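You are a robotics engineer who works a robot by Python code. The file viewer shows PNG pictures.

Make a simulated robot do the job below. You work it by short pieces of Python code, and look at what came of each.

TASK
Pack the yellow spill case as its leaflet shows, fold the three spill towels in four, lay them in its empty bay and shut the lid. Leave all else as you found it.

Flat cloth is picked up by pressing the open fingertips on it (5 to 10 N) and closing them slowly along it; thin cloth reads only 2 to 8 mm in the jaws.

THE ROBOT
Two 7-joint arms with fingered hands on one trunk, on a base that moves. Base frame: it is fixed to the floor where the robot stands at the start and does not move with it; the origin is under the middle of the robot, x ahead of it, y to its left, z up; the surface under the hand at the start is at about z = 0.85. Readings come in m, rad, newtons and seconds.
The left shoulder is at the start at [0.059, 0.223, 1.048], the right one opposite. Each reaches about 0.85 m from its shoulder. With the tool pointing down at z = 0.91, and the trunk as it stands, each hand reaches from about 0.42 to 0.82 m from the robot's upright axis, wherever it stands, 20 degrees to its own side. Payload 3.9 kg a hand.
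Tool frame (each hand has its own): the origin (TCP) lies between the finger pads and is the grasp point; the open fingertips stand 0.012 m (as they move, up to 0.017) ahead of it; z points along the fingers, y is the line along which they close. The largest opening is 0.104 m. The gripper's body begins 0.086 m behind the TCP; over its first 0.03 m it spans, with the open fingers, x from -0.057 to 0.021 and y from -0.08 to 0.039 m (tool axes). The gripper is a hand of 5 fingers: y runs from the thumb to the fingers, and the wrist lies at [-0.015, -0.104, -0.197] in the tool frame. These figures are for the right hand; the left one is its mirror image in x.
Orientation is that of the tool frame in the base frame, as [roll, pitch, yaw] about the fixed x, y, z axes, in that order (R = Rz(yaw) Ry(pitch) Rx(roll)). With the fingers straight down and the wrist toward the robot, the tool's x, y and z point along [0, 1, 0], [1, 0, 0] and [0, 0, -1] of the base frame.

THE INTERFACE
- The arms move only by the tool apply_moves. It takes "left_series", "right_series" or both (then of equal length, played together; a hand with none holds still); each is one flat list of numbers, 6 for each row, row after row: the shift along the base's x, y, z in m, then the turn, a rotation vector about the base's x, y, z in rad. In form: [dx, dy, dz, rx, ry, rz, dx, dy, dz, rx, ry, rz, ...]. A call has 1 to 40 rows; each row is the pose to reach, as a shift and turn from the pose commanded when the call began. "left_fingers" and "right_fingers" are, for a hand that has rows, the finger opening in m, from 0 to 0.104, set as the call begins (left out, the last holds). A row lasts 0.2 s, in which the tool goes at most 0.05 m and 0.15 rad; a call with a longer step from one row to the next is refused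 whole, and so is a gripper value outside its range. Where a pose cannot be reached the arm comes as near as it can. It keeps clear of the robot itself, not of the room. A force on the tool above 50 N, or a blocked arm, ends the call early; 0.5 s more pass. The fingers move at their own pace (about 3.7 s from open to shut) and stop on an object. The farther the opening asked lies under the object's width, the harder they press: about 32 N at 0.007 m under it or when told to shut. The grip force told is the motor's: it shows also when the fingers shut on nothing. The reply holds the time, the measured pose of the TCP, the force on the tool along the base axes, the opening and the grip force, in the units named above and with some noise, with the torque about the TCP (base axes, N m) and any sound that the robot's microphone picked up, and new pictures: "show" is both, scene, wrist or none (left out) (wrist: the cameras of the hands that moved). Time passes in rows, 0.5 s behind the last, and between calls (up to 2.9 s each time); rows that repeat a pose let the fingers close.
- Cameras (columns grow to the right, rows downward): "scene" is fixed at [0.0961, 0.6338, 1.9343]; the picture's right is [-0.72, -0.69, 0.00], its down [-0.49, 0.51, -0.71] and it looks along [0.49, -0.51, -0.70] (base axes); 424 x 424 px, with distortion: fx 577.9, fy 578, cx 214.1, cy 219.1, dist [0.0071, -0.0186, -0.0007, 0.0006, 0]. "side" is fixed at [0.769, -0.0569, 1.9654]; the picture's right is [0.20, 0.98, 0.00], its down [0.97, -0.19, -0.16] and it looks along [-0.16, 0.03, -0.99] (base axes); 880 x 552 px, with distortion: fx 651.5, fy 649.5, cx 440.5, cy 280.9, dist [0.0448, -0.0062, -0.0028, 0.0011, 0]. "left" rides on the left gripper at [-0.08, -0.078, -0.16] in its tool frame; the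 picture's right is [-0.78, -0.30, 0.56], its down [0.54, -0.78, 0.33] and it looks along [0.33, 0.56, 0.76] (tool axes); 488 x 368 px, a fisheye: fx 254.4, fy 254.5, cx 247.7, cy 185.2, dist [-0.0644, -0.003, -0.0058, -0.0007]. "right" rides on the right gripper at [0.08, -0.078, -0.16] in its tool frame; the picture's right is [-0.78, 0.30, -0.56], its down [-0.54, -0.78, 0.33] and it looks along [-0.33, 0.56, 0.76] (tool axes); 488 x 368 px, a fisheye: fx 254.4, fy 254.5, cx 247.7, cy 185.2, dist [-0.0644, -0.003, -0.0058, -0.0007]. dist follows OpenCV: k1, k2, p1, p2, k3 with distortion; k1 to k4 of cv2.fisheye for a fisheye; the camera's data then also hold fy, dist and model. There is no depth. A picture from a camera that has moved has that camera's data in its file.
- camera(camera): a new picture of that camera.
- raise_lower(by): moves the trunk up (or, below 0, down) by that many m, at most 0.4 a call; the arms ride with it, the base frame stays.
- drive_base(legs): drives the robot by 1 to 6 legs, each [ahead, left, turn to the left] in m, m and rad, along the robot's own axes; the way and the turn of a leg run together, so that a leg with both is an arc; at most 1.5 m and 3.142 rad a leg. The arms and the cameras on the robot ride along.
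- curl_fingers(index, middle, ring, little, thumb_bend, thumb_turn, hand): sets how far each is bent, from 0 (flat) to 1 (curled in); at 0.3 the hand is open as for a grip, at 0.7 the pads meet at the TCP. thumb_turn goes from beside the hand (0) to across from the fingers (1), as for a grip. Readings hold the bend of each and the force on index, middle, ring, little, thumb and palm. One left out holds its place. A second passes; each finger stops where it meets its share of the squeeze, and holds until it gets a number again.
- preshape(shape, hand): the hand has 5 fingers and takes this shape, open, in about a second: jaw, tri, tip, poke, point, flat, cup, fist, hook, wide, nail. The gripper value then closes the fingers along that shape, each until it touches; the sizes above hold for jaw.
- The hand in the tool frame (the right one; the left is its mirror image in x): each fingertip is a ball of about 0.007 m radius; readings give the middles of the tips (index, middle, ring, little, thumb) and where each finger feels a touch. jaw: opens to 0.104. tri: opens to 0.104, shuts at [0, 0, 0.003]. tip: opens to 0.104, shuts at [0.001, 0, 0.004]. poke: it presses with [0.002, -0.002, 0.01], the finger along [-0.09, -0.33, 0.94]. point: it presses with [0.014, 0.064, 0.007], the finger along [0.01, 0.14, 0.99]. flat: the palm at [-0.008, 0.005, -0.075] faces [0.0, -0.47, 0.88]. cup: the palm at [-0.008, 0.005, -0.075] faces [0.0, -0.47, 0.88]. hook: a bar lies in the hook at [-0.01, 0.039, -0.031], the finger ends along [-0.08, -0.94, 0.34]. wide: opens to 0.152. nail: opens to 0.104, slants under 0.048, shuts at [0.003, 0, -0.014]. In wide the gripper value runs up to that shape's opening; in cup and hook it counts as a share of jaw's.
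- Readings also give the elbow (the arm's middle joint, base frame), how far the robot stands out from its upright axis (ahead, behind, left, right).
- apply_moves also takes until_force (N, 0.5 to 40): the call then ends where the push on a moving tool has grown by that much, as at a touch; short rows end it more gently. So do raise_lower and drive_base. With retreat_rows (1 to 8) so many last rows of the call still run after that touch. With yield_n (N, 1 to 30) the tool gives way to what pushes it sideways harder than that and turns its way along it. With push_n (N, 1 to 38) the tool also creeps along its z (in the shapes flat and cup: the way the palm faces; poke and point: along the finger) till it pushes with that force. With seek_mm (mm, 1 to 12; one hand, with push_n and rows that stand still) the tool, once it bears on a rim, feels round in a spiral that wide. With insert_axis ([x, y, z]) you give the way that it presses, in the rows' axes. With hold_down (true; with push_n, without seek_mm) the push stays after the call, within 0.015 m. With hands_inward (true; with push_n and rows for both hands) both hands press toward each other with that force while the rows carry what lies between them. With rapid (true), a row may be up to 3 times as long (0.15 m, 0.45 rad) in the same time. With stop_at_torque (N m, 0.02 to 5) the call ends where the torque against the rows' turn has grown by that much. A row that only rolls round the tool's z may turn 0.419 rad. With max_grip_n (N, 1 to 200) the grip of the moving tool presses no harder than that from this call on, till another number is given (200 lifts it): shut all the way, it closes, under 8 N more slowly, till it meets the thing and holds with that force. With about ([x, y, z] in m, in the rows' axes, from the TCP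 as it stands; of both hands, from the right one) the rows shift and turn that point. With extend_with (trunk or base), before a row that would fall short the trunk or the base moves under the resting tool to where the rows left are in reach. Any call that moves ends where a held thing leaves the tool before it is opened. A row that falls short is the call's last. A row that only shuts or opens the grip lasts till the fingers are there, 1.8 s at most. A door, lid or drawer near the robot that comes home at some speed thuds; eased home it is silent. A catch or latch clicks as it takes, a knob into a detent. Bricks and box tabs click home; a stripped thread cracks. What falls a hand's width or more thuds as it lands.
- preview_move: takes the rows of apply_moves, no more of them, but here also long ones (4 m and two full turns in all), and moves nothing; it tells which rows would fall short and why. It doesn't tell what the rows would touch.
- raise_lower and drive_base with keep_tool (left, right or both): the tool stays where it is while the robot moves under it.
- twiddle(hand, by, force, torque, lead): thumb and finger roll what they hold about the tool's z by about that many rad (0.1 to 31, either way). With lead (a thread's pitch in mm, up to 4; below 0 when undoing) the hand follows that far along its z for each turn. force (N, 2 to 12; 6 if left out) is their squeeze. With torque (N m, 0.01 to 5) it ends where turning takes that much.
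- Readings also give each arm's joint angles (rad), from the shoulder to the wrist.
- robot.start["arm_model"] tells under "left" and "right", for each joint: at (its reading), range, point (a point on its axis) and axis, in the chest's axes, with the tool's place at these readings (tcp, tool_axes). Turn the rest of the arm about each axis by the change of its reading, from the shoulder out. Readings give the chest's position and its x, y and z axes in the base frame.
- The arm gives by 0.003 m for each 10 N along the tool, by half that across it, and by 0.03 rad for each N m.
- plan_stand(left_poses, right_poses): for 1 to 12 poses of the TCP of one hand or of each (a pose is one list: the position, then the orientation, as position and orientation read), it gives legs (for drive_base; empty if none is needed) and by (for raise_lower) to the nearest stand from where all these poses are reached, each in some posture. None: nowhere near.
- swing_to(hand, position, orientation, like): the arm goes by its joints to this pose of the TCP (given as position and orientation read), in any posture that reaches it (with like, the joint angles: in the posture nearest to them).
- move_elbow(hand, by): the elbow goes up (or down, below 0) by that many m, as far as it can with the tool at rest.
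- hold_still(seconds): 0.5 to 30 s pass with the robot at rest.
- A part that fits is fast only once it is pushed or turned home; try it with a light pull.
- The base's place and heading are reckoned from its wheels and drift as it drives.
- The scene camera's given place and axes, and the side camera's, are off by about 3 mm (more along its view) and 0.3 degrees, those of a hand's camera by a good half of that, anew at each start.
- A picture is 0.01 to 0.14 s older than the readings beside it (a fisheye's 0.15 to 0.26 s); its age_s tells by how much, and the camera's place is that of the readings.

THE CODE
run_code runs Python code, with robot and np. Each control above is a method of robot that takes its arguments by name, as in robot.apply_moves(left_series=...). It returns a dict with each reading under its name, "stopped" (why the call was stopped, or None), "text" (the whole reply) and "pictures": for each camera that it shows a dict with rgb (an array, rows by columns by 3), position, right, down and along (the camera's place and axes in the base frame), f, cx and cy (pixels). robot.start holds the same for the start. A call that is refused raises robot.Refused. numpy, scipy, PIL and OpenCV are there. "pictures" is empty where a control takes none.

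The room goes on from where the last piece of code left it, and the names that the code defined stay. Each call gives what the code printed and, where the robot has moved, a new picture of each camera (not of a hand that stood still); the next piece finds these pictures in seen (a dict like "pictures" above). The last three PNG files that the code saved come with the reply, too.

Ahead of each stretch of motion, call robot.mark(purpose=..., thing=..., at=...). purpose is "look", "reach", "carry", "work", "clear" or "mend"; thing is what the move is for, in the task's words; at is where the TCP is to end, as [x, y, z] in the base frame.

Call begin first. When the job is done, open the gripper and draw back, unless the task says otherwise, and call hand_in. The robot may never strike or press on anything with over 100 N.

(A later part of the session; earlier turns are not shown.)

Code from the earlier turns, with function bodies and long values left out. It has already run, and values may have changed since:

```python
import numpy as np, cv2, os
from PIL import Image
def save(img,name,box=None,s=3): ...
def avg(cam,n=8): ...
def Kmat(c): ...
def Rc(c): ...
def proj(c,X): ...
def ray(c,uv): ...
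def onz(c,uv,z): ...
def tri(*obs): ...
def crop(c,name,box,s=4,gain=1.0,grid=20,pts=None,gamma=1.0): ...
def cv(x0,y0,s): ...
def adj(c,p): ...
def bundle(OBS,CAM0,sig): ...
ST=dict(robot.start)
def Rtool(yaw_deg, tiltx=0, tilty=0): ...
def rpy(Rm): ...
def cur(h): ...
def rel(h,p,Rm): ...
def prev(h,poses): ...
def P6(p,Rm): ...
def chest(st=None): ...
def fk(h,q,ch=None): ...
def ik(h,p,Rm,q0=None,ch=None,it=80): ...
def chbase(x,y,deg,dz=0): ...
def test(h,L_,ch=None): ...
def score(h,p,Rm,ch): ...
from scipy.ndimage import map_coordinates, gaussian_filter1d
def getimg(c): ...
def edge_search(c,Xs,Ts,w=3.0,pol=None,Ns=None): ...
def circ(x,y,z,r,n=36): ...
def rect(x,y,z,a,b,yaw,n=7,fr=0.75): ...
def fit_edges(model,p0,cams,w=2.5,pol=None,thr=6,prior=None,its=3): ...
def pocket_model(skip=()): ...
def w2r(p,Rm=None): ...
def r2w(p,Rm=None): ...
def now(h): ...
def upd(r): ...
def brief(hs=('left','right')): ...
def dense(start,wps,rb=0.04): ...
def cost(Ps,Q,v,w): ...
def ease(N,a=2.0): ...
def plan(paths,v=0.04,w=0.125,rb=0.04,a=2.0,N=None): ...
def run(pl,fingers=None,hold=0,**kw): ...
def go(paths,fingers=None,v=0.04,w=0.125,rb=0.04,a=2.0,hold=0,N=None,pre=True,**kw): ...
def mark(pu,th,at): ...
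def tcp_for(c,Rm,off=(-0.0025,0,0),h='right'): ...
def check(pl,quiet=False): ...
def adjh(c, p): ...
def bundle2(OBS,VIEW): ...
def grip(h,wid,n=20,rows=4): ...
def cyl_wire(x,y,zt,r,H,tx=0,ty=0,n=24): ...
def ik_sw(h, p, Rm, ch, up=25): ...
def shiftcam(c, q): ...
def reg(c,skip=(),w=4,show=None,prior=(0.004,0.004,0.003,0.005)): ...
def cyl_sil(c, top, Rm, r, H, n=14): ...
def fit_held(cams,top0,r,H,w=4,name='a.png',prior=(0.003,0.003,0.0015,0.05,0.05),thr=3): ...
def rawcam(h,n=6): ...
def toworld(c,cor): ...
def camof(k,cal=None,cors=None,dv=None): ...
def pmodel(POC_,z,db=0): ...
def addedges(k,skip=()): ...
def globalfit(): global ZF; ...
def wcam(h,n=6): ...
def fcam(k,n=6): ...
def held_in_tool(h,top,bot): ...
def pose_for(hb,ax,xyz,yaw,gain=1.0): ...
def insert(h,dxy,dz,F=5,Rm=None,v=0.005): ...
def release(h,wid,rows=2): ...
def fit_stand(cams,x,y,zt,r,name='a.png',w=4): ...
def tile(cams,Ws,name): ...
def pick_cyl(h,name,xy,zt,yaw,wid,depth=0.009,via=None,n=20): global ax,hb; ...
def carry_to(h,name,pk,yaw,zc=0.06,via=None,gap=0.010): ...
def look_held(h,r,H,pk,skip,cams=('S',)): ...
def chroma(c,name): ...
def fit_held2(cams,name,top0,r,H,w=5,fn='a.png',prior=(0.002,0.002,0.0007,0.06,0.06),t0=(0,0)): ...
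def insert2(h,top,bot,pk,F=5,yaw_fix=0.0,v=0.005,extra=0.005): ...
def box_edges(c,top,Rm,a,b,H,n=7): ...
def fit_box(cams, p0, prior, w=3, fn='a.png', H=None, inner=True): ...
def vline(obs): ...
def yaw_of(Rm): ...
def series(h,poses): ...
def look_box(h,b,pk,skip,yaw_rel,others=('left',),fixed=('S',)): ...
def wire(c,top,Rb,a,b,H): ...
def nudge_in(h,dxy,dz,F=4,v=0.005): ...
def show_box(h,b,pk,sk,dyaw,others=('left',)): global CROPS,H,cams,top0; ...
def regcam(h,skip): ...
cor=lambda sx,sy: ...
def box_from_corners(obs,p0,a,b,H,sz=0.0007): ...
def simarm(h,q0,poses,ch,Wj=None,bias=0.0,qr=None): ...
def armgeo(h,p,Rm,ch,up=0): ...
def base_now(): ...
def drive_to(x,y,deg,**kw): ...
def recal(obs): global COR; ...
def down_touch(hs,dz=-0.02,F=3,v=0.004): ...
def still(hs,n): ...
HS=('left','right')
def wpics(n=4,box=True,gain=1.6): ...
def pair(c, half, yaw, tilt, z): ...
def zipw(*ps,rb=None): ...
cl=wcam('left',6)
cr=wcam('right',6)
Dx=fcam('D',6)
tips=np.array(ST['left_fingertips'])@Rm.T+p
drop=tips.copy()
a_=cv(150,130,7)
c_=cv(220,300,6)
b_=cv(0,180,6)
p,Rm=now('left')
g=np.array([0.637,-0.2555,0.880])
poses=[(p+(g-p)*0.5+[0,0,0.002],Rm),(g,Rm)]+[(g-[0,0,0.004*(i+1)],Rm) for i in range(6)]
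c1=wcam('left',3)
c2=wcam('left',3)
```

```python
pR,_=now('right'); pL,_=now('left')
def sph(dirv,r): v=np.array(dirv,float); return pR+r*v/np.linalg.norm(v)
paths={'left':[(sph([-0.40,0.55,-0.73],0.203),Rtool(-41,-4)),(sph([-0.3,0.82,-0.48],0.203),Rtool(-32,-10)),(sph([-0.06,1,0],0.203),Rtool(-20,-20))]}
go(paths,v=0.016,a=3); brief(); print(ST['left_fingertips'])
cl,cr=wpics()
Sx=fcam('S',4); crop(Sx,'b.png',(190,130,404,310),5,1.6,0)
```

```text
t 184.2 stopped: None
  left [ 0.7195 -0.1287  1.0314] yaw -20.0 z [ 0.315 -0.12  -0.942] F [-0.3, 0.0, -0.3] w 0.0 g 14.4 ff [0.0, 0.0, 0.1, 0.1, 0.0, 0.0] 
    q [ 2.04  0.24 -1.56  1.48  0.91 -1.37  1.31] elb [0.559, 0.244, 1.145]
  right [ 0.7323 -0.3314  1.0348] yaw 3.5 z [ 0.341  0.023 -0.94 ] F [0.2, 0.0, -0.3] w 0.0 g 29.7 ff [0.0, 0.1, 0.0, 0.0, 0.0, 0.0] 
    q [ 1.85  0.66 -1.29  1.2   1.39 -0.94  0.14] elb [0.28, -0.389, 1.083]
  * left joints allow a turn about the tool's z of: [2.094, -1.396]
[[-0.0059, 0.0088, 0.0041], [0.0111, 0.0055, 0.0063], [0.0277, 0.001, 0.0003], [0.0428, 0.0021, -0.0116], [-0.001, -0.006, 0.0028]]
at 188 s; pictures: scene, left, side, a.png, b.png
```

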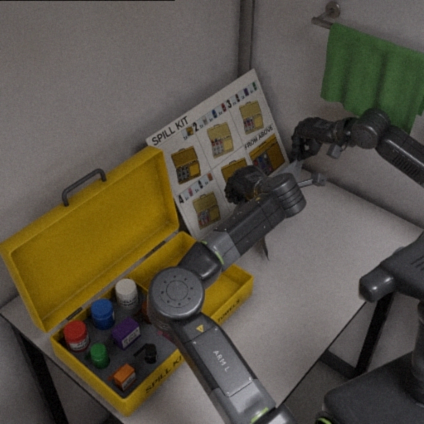

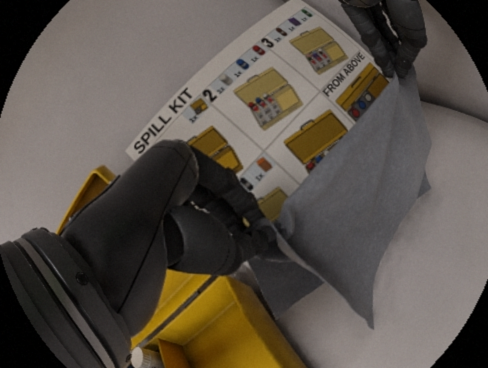

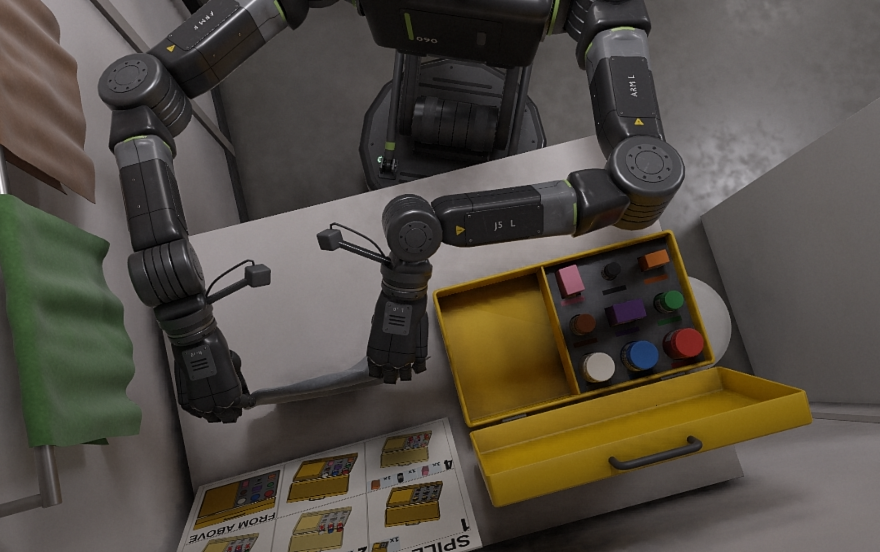

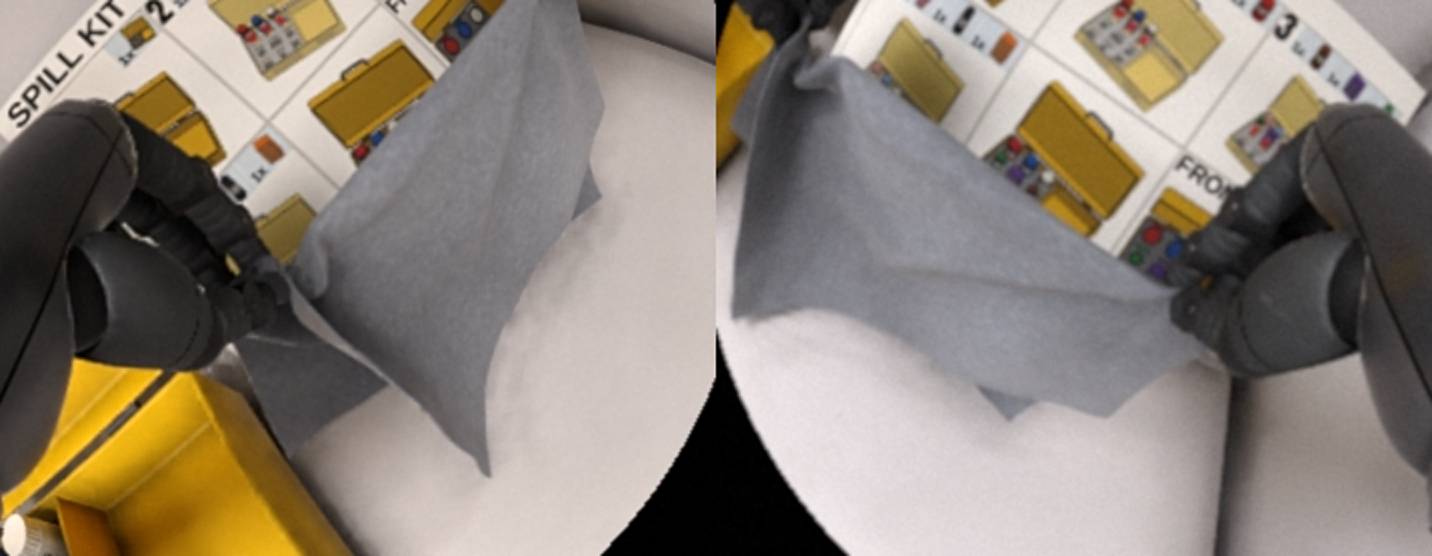

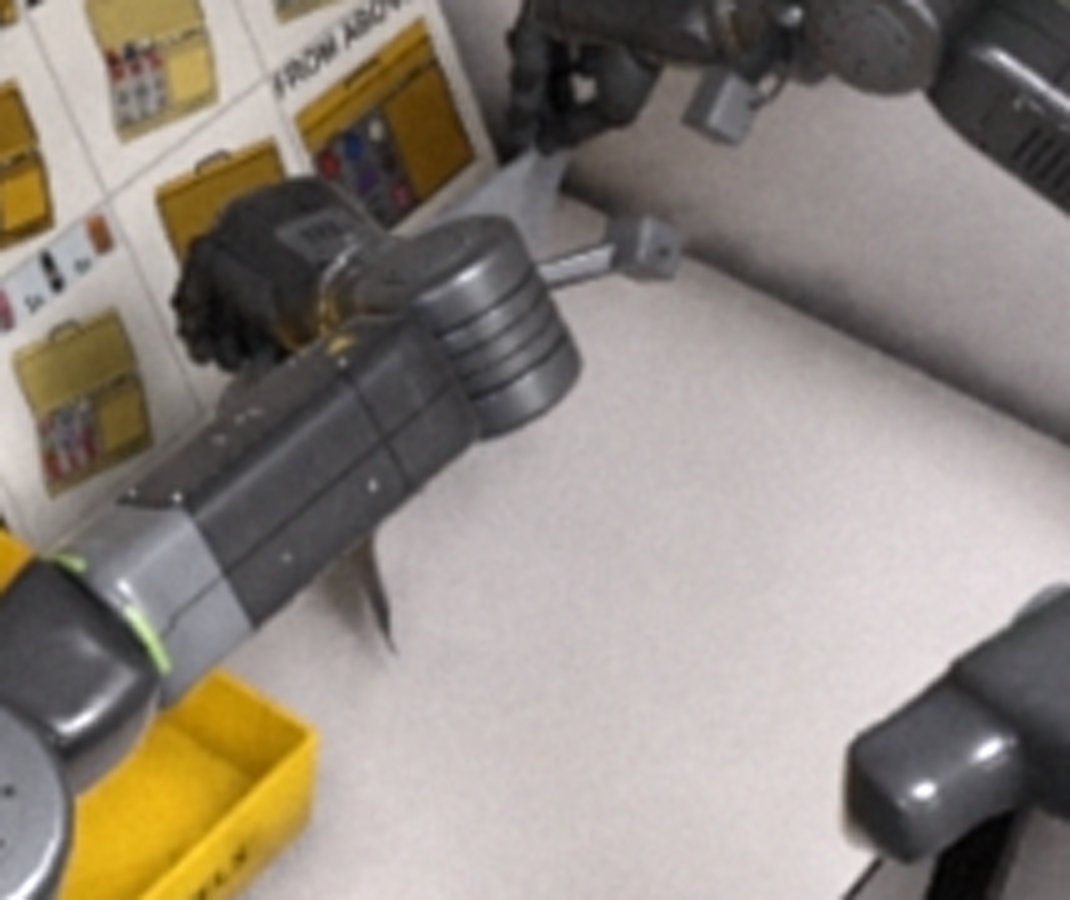

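```python
cl=wcam('left',6); cr=wcam('right',6); Sx=fcam('S',6); Dx=fcam('D',4)
crop(cl,'a.png',(220,50,460,350),4,1.7,20); crop(cr,'b.png',(0,70,260,320),4,1.7,20)
print('NL',tri((cl,(374.5,327.5)),(cr,(8.5,250.5)),(Sx,(268.6,260.6))))
print('NR',tri((cl,(431.5,142)),(cr,(195.5,298))),'FR',tri((cl,(430.5,188.5)),(cr,(147,300.5))))
for z in(0.86,0.87,0.88,0.89): print(onz(cl,(275.5,319),z))
```

```text
NL (array([ 0.6431, -0.1351,  0.8639]), [0.0018, 0.0009, 0.0021])
NR (array([ 0.7396, -0.3738,  0.8827]), [0.001, 0.001]) FR (array([ 0.7178, -0.3243,  0.8446]), [0.0009, 0.0009])
[ 0.7488 -0.0417  0.86  ]
[ 0.7429 -0.0457  0.87  ]
[ 0.7369 -0.0497  0.88  ]
[ 0.731  -0.0537  0.89  ]
at 188 s; pictures: a.png, b.png
```

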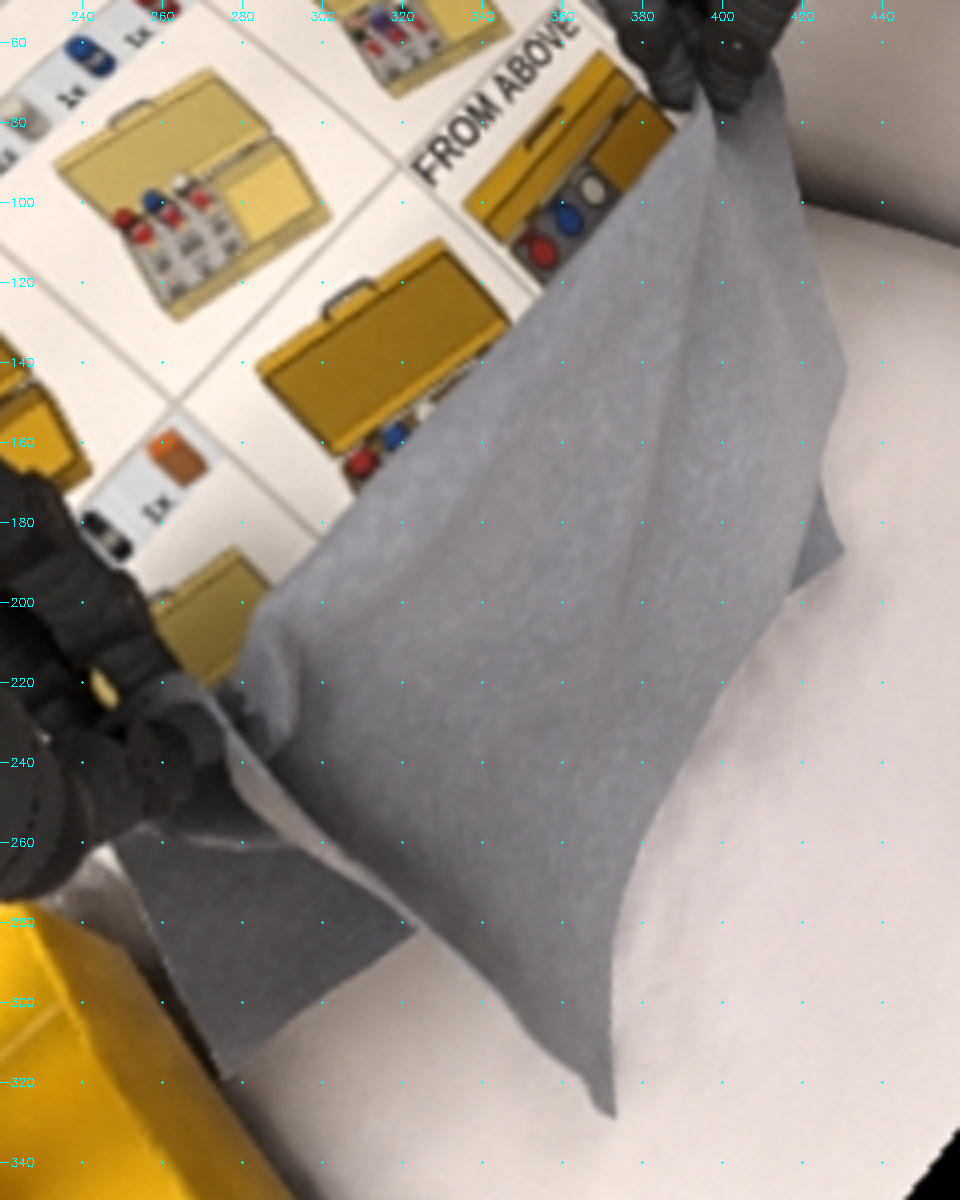

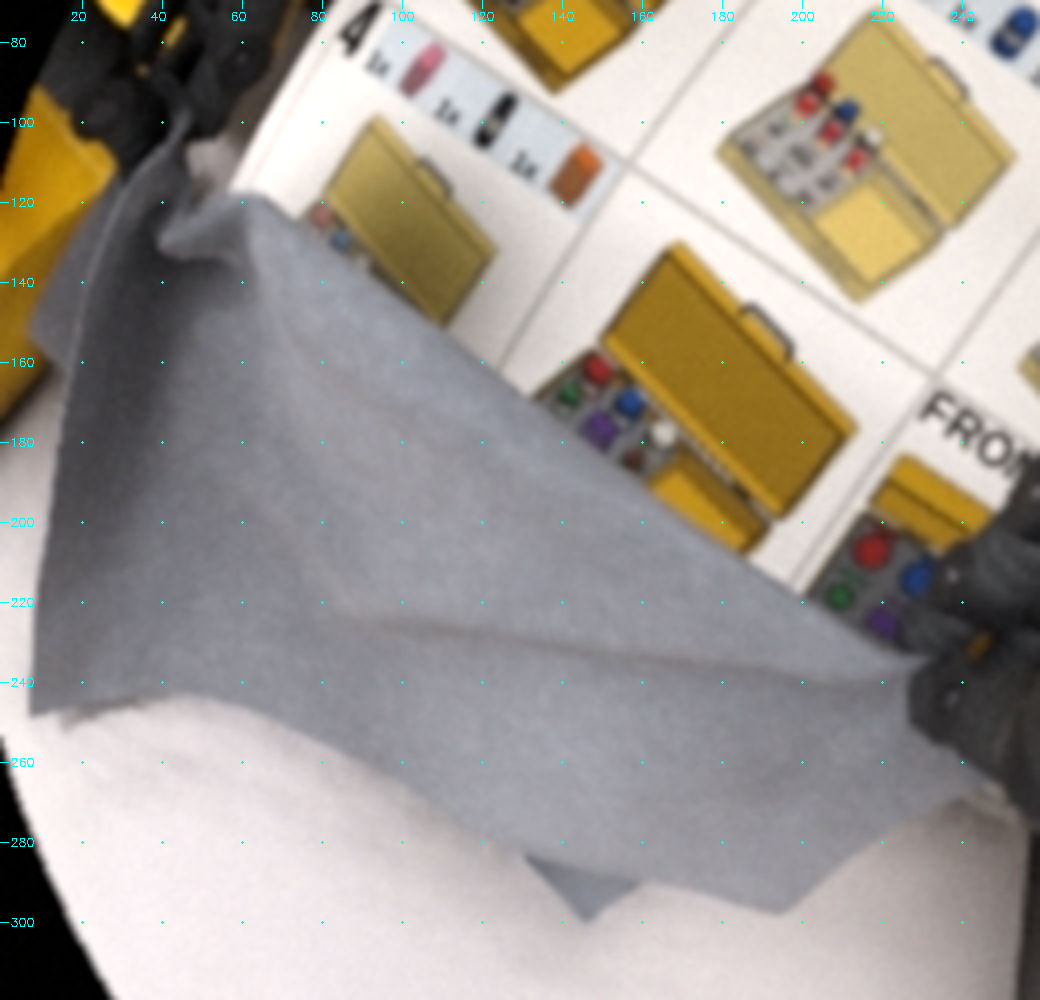

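```python
def two(x,z,yl=-0.108,yr=-0.336,tl=-20,yawL=-15,yawR=3.6,dx=0.0145):
    sh=(x-0.73)*0.062
    return {'left':(np.array([x-dx/2,yl+sh,z]),Rtool(yawL,tl)),'right':(np.array([x+dx/2,yr+sh,z]),Rtool(yawR,tl))}
mark('work','grey towel',two(0.535,0.872)['right'][0])
go(zipw(two(0.745,1.07)),v=0.015,hold=2); brief()
cl=wcam('left',3); cr=wcam('right',3)
crop(np.concatenate([cl['f32'][40:368,200:488],cr['f32'][40:368,0:288]],1),'a.png',(0,0,576,328),2.5,1.7,0)
paths=zipw(two(0.715,1.035),two(0.64,0.965),two(0.535,0.872),rb=0.03)
print(check(plan(paths,v=0.018)))
```

```text
t 189.7 stopped: None
  left [ 0.7373 -0.107   1.0698] yaw -14.9 z [ 0.327 -0.087 -0.941] F [-0.2, -0.1, 0.0] w 0.0 g 13.9 ff [0.0, 0.0, 0.0, 0.0, 0.1, 0.1] 
    q [ 2.1   0.24 -1.55  1.4   0.96 -1.43  1.27] elb [0.553, 0.247, 1.166]
  right [ 0.752  -0.3347  1.0694] yaw 3.5 z [ 0.341  0.023 -0.94 ] F [0.2, 0.0, -0.2] w 0.0 g 29.5 ff [0.1, 0.0, 0.0, 0.1, 0.0, 0.0] 
    q [ 1.9   0.56 -1.26  1.01  1.44 -0.98  0.04] elb [0.303, -0.367, 1.103]
  * left joints allow a turn about the tool's z of: [1.92, -1.222]
  * right joints allow a turn about the tool's z of: [1.571, -0.524]
preview 19 rows: ['every row is in reach']
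True
at 194 s; pictures: scene, right, left, side, a.png
```

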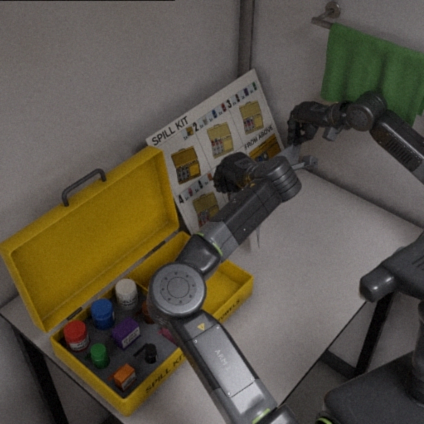

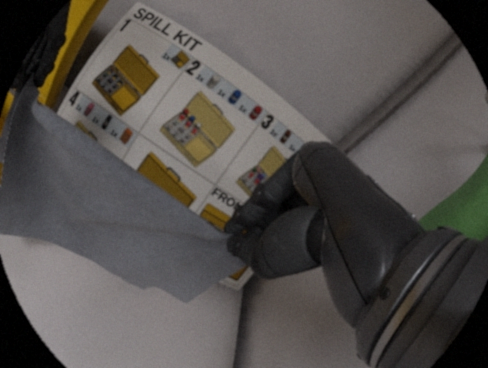

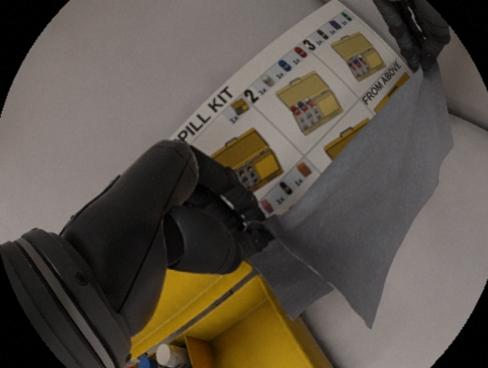

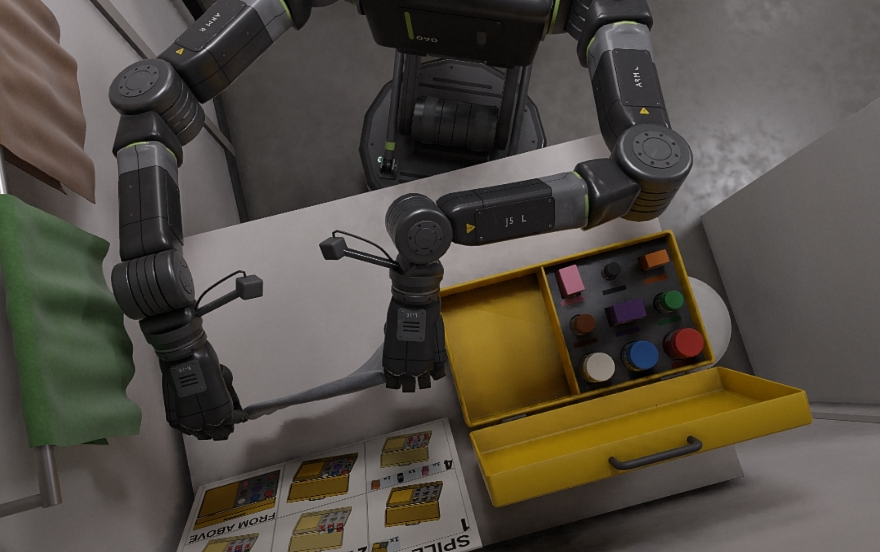

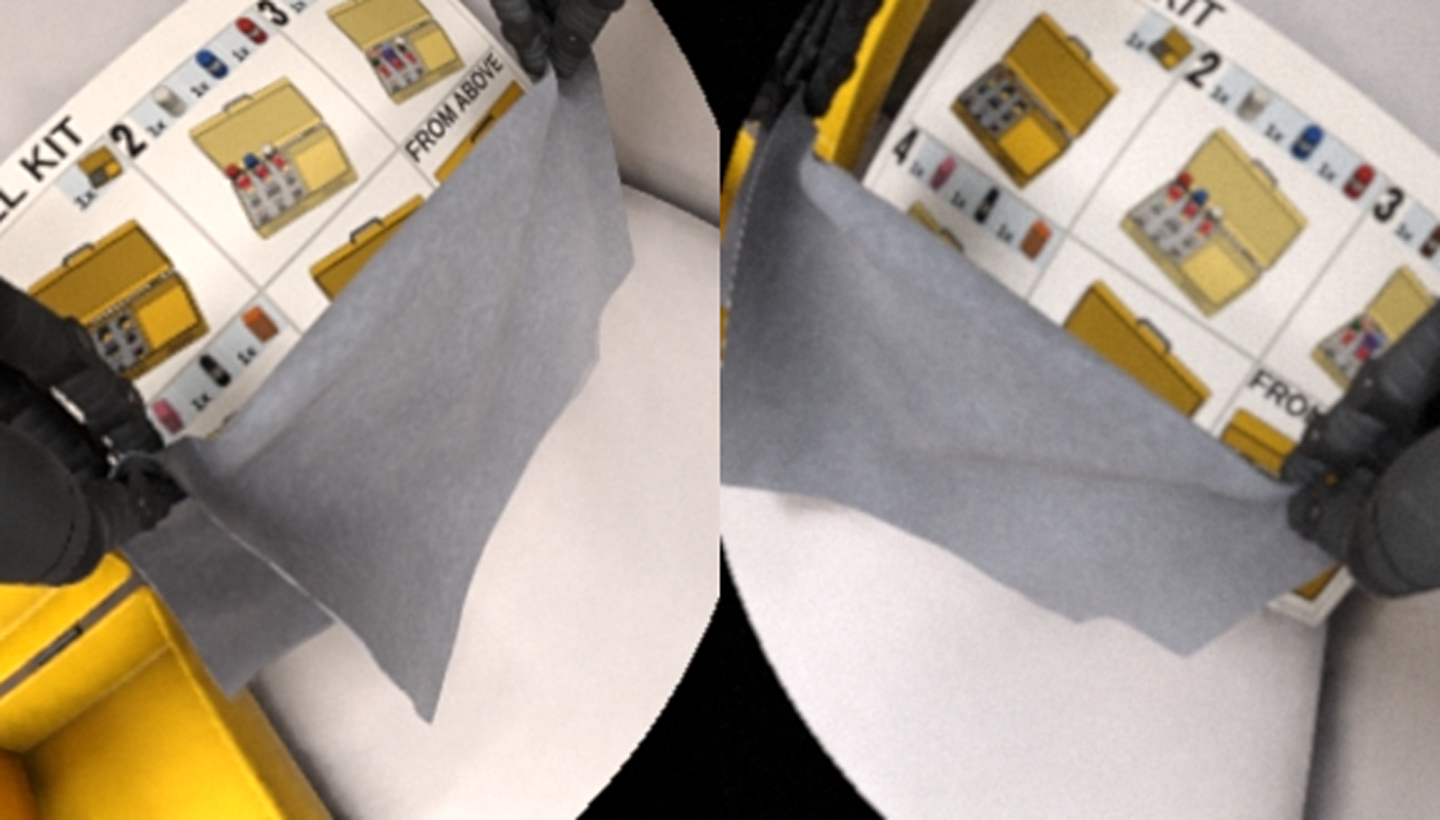

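```python
paths=zipw(two(0.735,1.045,-0.128,-0.358),two(0.675,1.015,-0.132,-0.363),two(0.60,0.945,-0.132,-0.363),two(0.525,0.874,-0.130,-0.361,tl=-14),rb=0.03)
print(check(plan(paths,v=0.018)))
go(paths,v=0.018); brief()
cl,cr=wpics()
Dx=fcam('D',4); crop(Dx,'b.png',(180,230,440,440),5,1.7,20)
```

```text
preview 19 rows: ['every row is in reach']
True
t 198.4 stopped: None
  left [ 0.5175 -0.1423  0.8743] yaw -15.0 z [ 0.238 -0.06  -0.97 ] F [0.0, -0.8, 0.0] w 0.0 g 14.1 ff [0.0, 0.0, 0.1, 0.0, 0.0, 0.0] 
    q [ 1.85 -0.02 -1.69  1.88  0.82 -1.79  1.94] elb [0.545, 0.158, 1.084]
  right [ 0.5326 -0.3733  0.8742] yaw 3.7 z [ 0.242  0.013 -0.97 ] F [0.0, 0.7, 0.5] w 0.0 g 30.1 ff [0.0, 0.0, 0.0, 0.0, 0.0, 0.1] 
    q [ 1.51  1.3  -1.33  1.9   1.31 -0.74  0.27] elb [0.083, -0.448, 1.031]
  * left joints allow a turn about the tool's z of: [4.538, -1.222]
  * right joints allow a turn about the tool's z of: [2.618, -3.142]
at 198 s; pictures: scene, right, left, side, a.png, b.png
```

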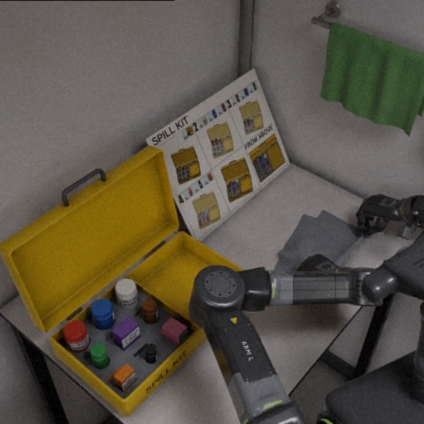

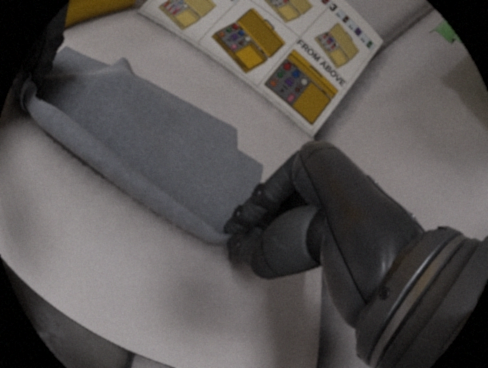

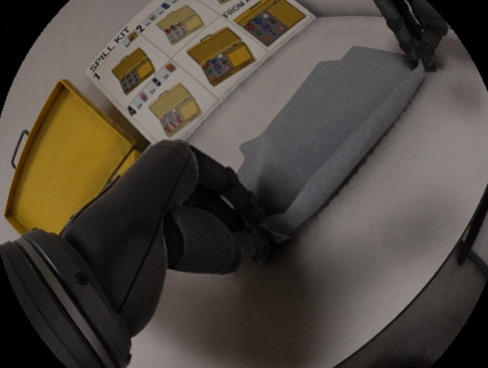

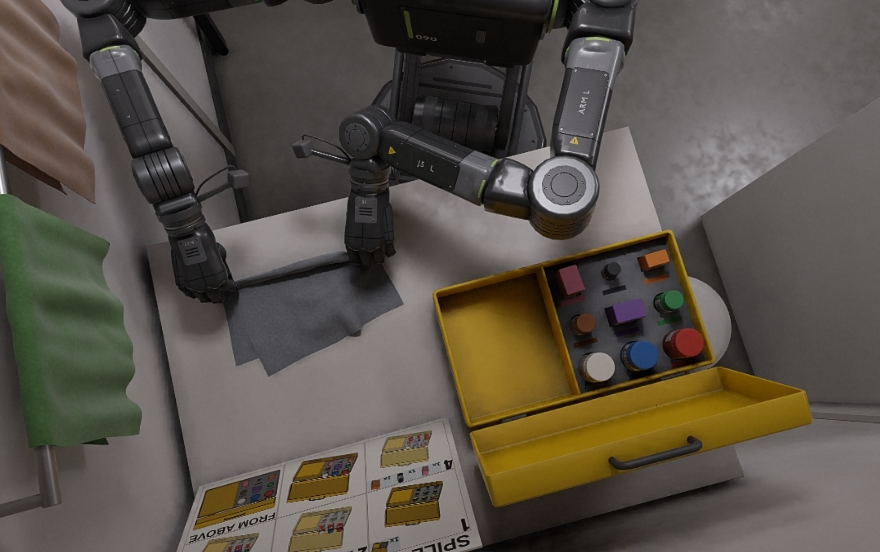

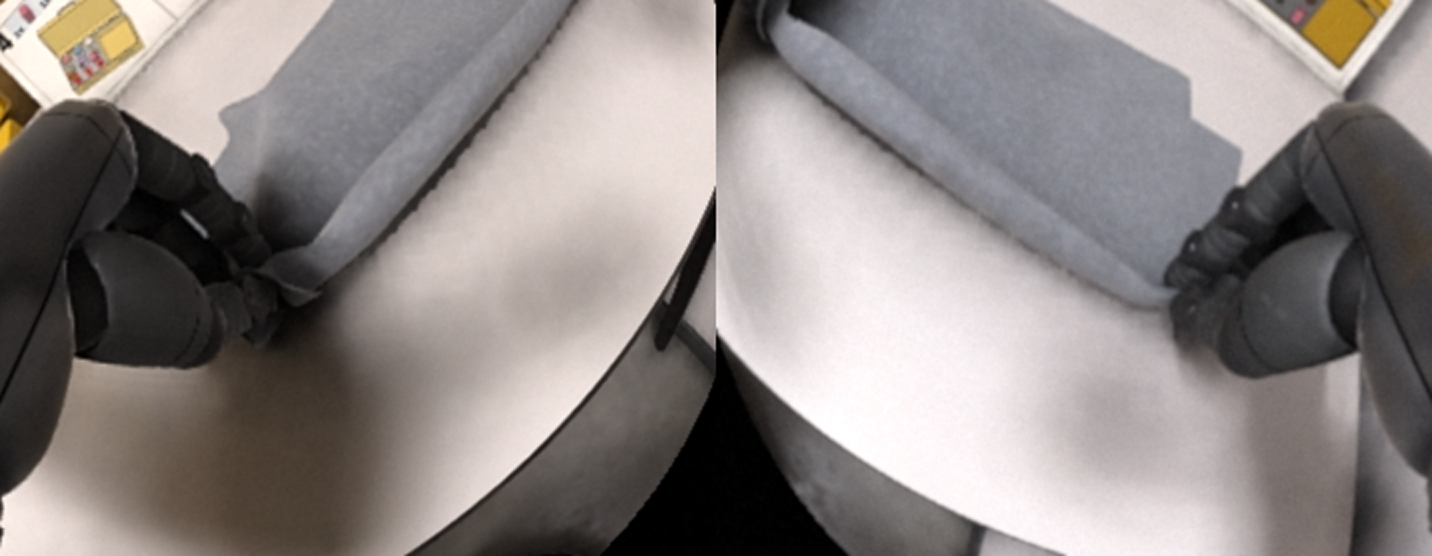

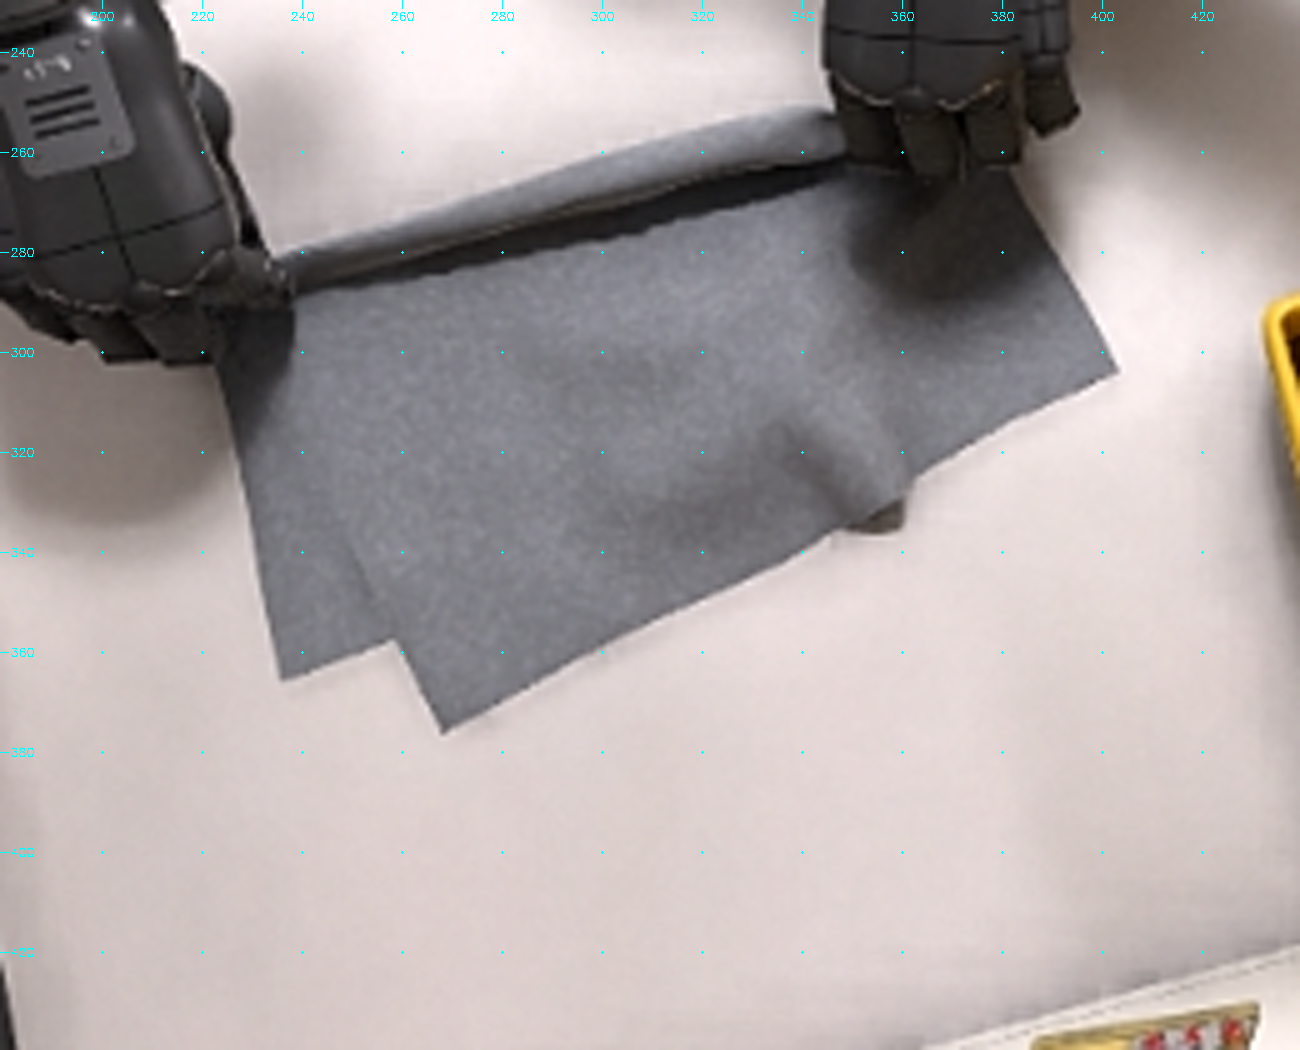

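```python
def two(x,z,yl=-0.108,yr=-0.336,tl=-20,yawL=-15,yawR=3.6,dx=0.0145):
    sh=(x-0.73)*0.062
    return {'left':(np.array([x-dx/2,yl+sh,z]),Rtool(yawL,tl)),'right':(np.array([x+dx/2,yr+sh,z]),Rtool(yawR,tl))}
mark('mend','grey towel',two(0.715,0.874,-0.10,-0.331)['right'][0])
paths=zipw(two(0.52,0.95,-0.12,-0.35,-10,-35,0),two(0.49,1.075,-0.10,-0.331,-5,-60,-6),rb=0.04)
go(paths,v=0.02,hold=3); brief()
cl=wcam('left',3); cr=wcam('right',3)
crop(np.concatenate([cl['f32'][0:368,100:488],cr['f32'][0:368,0:288]],1),'a.png',(0,0,676,368),2.2,1.7,0)
```

```text
t 201.9 stopped: None
  left [ 0.4829 -0.1153  1.0746] yaw -60.1 z [ 0.044 -0.076 -0.996] F [-0.1, -0.7, -0.1] w 0.0 g 13.7 ff [0.0, 0.0, 0.1, 0.0, 0.0, 0.1] 
    q [ 2.1   0.28 -1.24  1.86  1.43 -1.44  0.96] elb [0.554, 0.26, 1.168]
  right [ 0.4969 -0.3462  1.0755] yaw -6.0 z [ 0.087 -0.011 -0.996] F [0.0, 0.5, -0.3] w 0.0 g 30.3 ff [0.0, 0.0, 0.1, 0.0, 0.0, 0.0] 
    q [ 1.98  1.11 -1.16  1.82  1.5  -1.5   0.47] elb [0.138, -0.443, 1.096]
  * left joints allow a turn about the tool's z of: [2.443, -1.92]
  * right joints allow a turn about the tool's z of: [2.618, -1.92]
at 203 s; pictures: scene, right, left, side, a.png
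```

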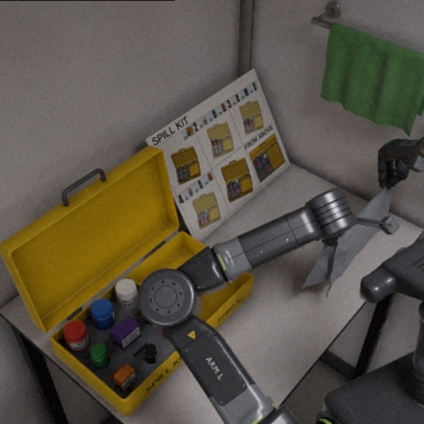

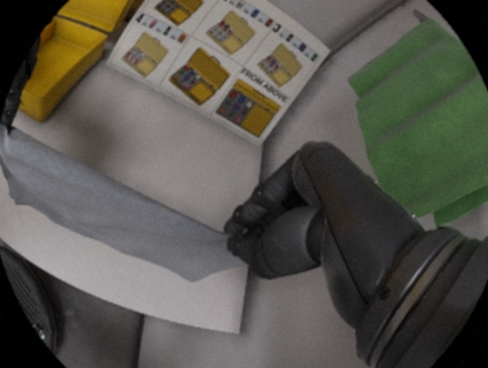

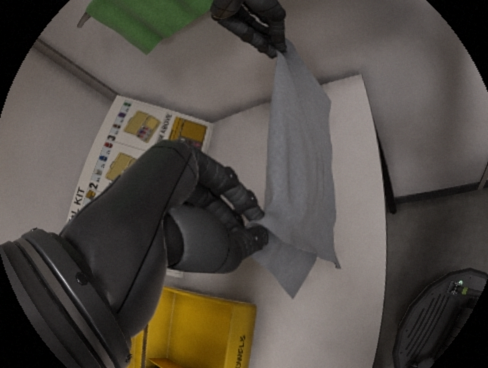

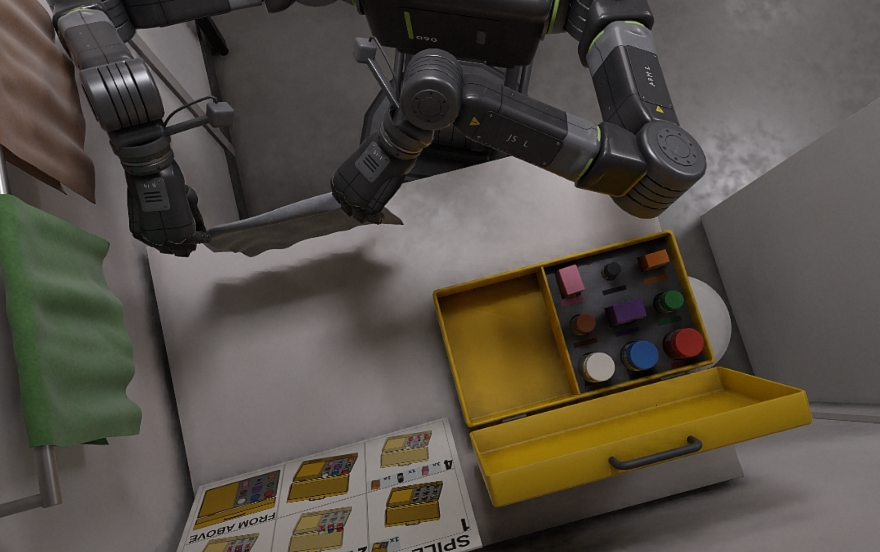

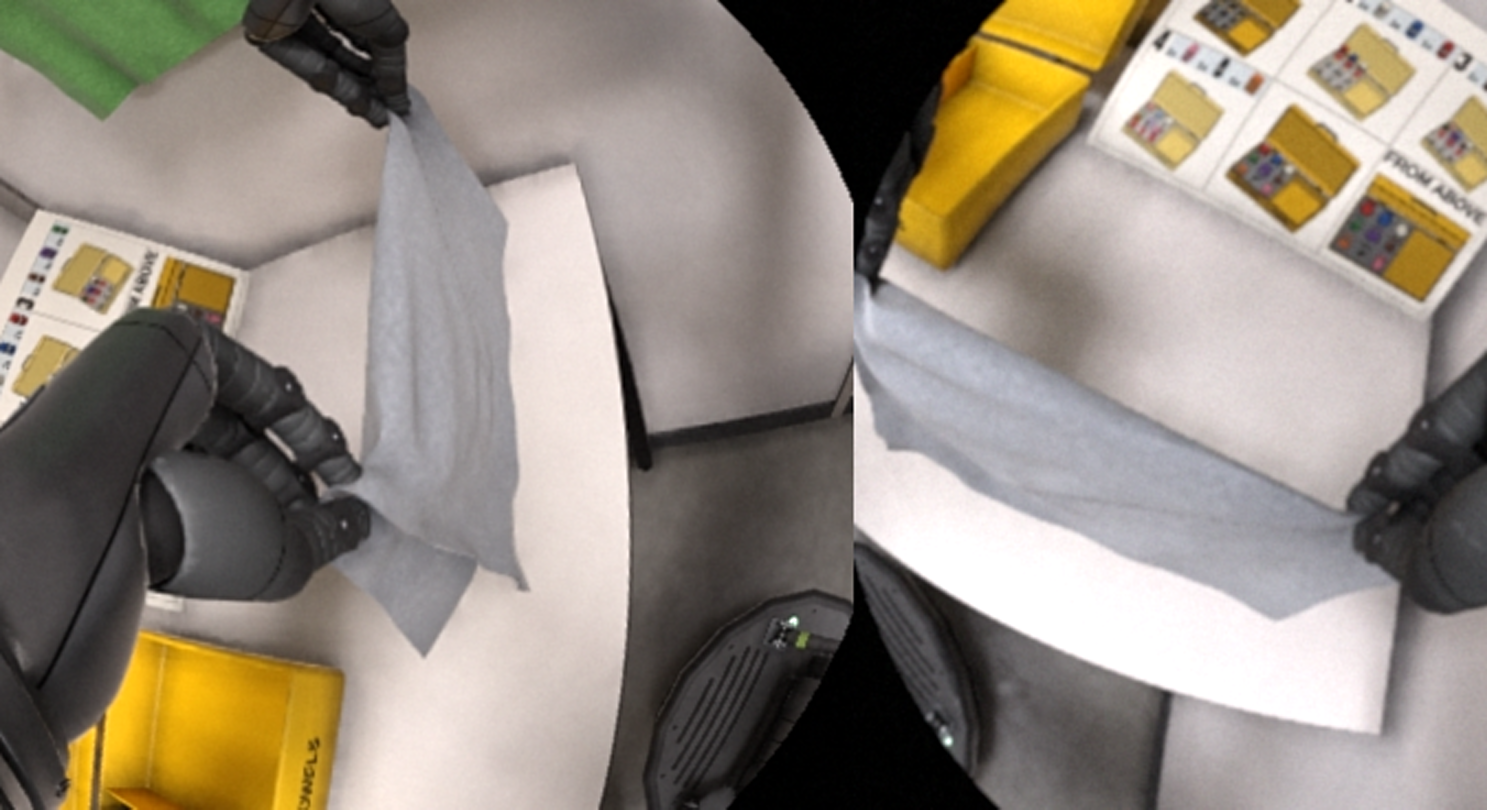

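```python
A=dict(yl=-0.108,yr=-0.338)
paths=zipw(two(0.505,1.045,tl=-5,yawL=-60,yawR=-4,**A),two(0.575,1.008,tl=-5,yawL=-58,yawR=0,**A),two(0.65,0.945,tl=-4,yawL=-56,yawR=3,**A),two(0.728,0.872,tl=-2,yawL=-55,yawR=3.6,**A),rb=0.03)
go(paths,v=0.018); brief()
cl,cr=wpics()
```

```text
t 207.1 stopped: None
  left [ 0.7208 -0.1074  0.8723] yaw -55.1 z [ 0.017 -0.033 -0.999] F [-0.4, -0.8, 0.0] w 0.0 g 14.4 ff [0.0, 0.0, 0.0, 0.0, 0.0, 0.0] 
    q [ 1.7   0.37 -1.44  1.35  1.24 -1.04  0.44] elb [0.578, 0.281, 1.038]
  right [ 0.7358 -0.3376  0.8728] yaw 3.3 z [ 0.036  0.006 -0.999] F [0.0, 0.4, 2.1] w 0.0 g 30.2 ff [0.0, 0.0, 0.0, 0.1, 0.0, 0.1] 
    q [ 1.66  0.51 -1.31  0.95  1.38 -1.02  0.  ] elb [0.319, -0.358, 1.03]
  * left joints allow a turn about the tool's z of: [1.222, -1.92]
  * right joints allow a turn about the tool's z of: [1.571, -0.524]
at 207 s; pictures: scene, right, left, side, a.png
```

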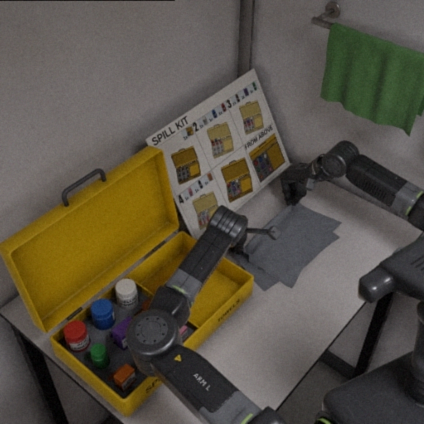

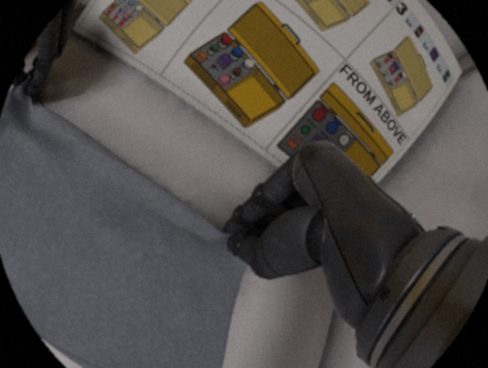

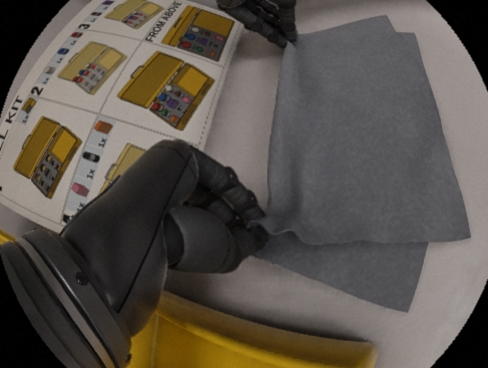

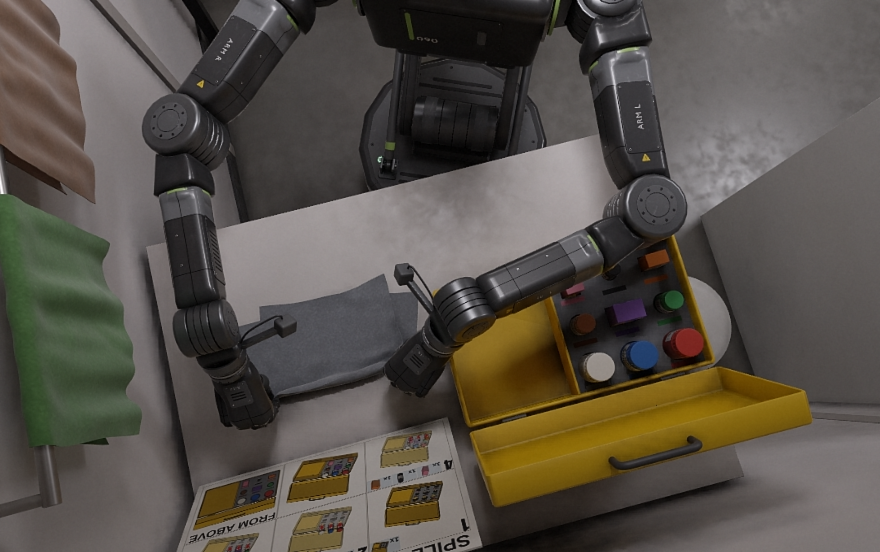

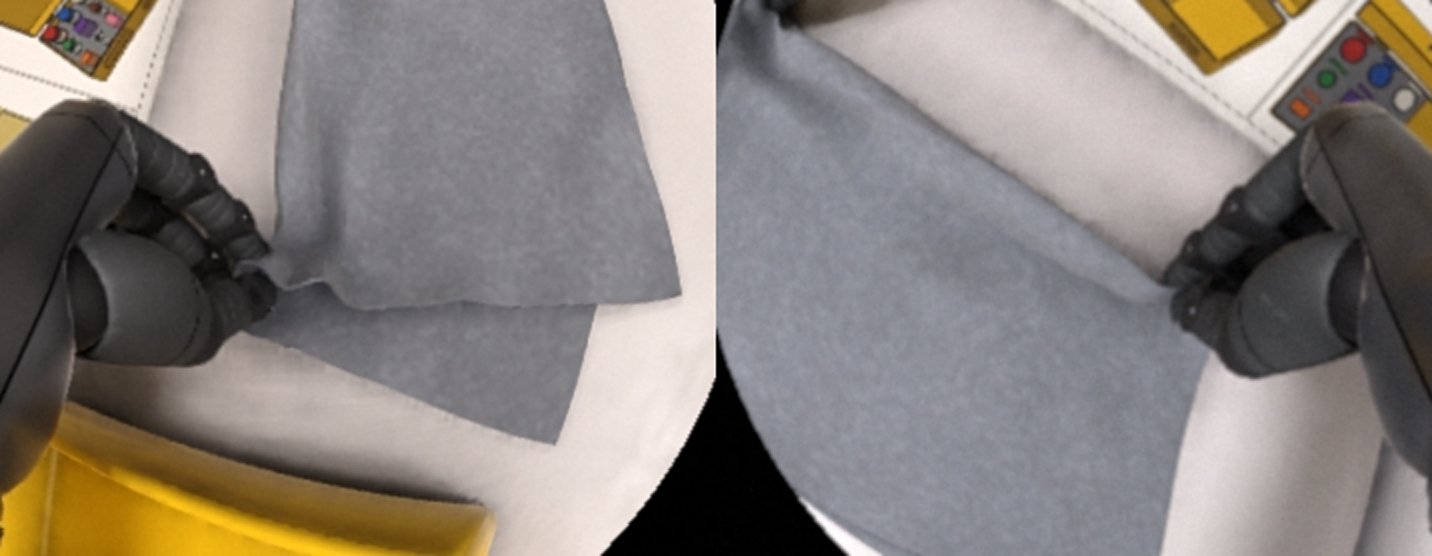

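```python
pL,RL_=now('left'); pR,RR_=now('right')
mark('clear','grey towel',pR+[0,0,0.04])
run(still(HS,4),{'left':0.03,'right':0.03})
go({'left':[(pL+[0,0,0.045],RL_)],'right':[(pR+[0,0,0.045],RR_)]},v=0.02); brief()
def ortho(c,name,x0=0.42,x1=0.86,y0=-0.48,y1=0.0,z=0.854,res=0.0004,gain=1.7,pts=None):
    # top view as the robot sees it: up = +x, left = +y
    xs=np.arange(x1,x0,-res); ys=np.arange(y1,y0,-res); Xg,Yg=np.meshgrid(xs,ys,indexing='ij')
    st=8; g=np.stack([Xg[::st,::st].ravel(),Yg[::st,::st].ravel(),np.full(Xg[::st,::st].size,z)],1)
    uv=proj(c,g).reshape(*Xg[::st,::st].shape,2).astype(np.float32)
    I,J=np.meshgrid(np.arange(len(xs))/st,np.arange(len(ys))/st,indexing='ij')
    U=[map_coordinates(uv[...,k],[I,J],order=1,mode='nearest').astype(np.float32) for k in range(2)]
    im=np.clip(cv2.remap(getimg(c).astype(np.float32),U[0],U[1],cv2.INTER_CUBIC)*gain,0,255).astype(np.uint8)
    for x in np.arange(np.ceil(x0/0.02)*0.02,x1,0.02):
        i=int(round((x1-x)/res)); cv2.putText(im,f'{x:.2f}',(2,i+4),0,0.42,(255,0,0),1)
        for y in np.arange(np.ceil(y0/0.02)*0.02,y1,0.02): cv2.circle(im,(int(round((y1-y)/res)),i),1,(255,0,0),-1)
    for y in np.arange(np.ceil(y0/0.04)*0.04,y1,0.04): cv2.putText(im,f'{y:.2f}',(int((y1-y)/res)-20,12),0,0.42,(255,0,0),1)
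    if pts is not None:
        for p in pts: cv2.circle(im,(int((y1-p[1])/res),int((x1-p[0])/res)),4,(0,200,0),1)
    Image.fromarray(im).save(name)
    return lambda X_,Y_:np.array([x1-Y_*res,y1-X_*res])
cl=wcam('left',5); cr=wcam('right',5); Dx=fcam('D',5)
O=ortho(cl,'a.png',0.48,0.82,-0.44,0.0); ortho(Dx,'b.png',0.48,0.82,-0.44,0.0)
```

```text
t 210.9 stopped: None
  left [ 0.7208 -0.1078  0.9173] yaw -55.1 z [ 0.018 -0.032 -0.999] F [-0.1, -0.1, -0.2] w 0.0307 g 0.1 ff [0.0, 0.0, 0.0, 0.1, 0.0, 0.1] 
    q [ 1.77  0.36 -1.42  1.34  1.31 -1.1   0.41] elb [0.577, 0.278, 1.064]
  right [ 0.7348 -0.3381  0.9176] yaw 3.3 z [ 0.036  0.004 -0.999] F [0.2, -0.2, -0.1] w 0.0296 g 0.0 ff [0.0, 0.1, 0.1, 0.0, 0.0, 0.1] 
    q [ 1.74  0.5  -1.31  0.93  1.41 -1.09 -0.  ] elb [0.321, -0.356, 1.055]
  * left joints allow a turn about the tool's z of: [1.047, -1.92]
  * right joints allow a turn about the tool's z of: [1.571, -0.524]
at 211 s; pictures: scene, right, left, side, a.png, b.png
```

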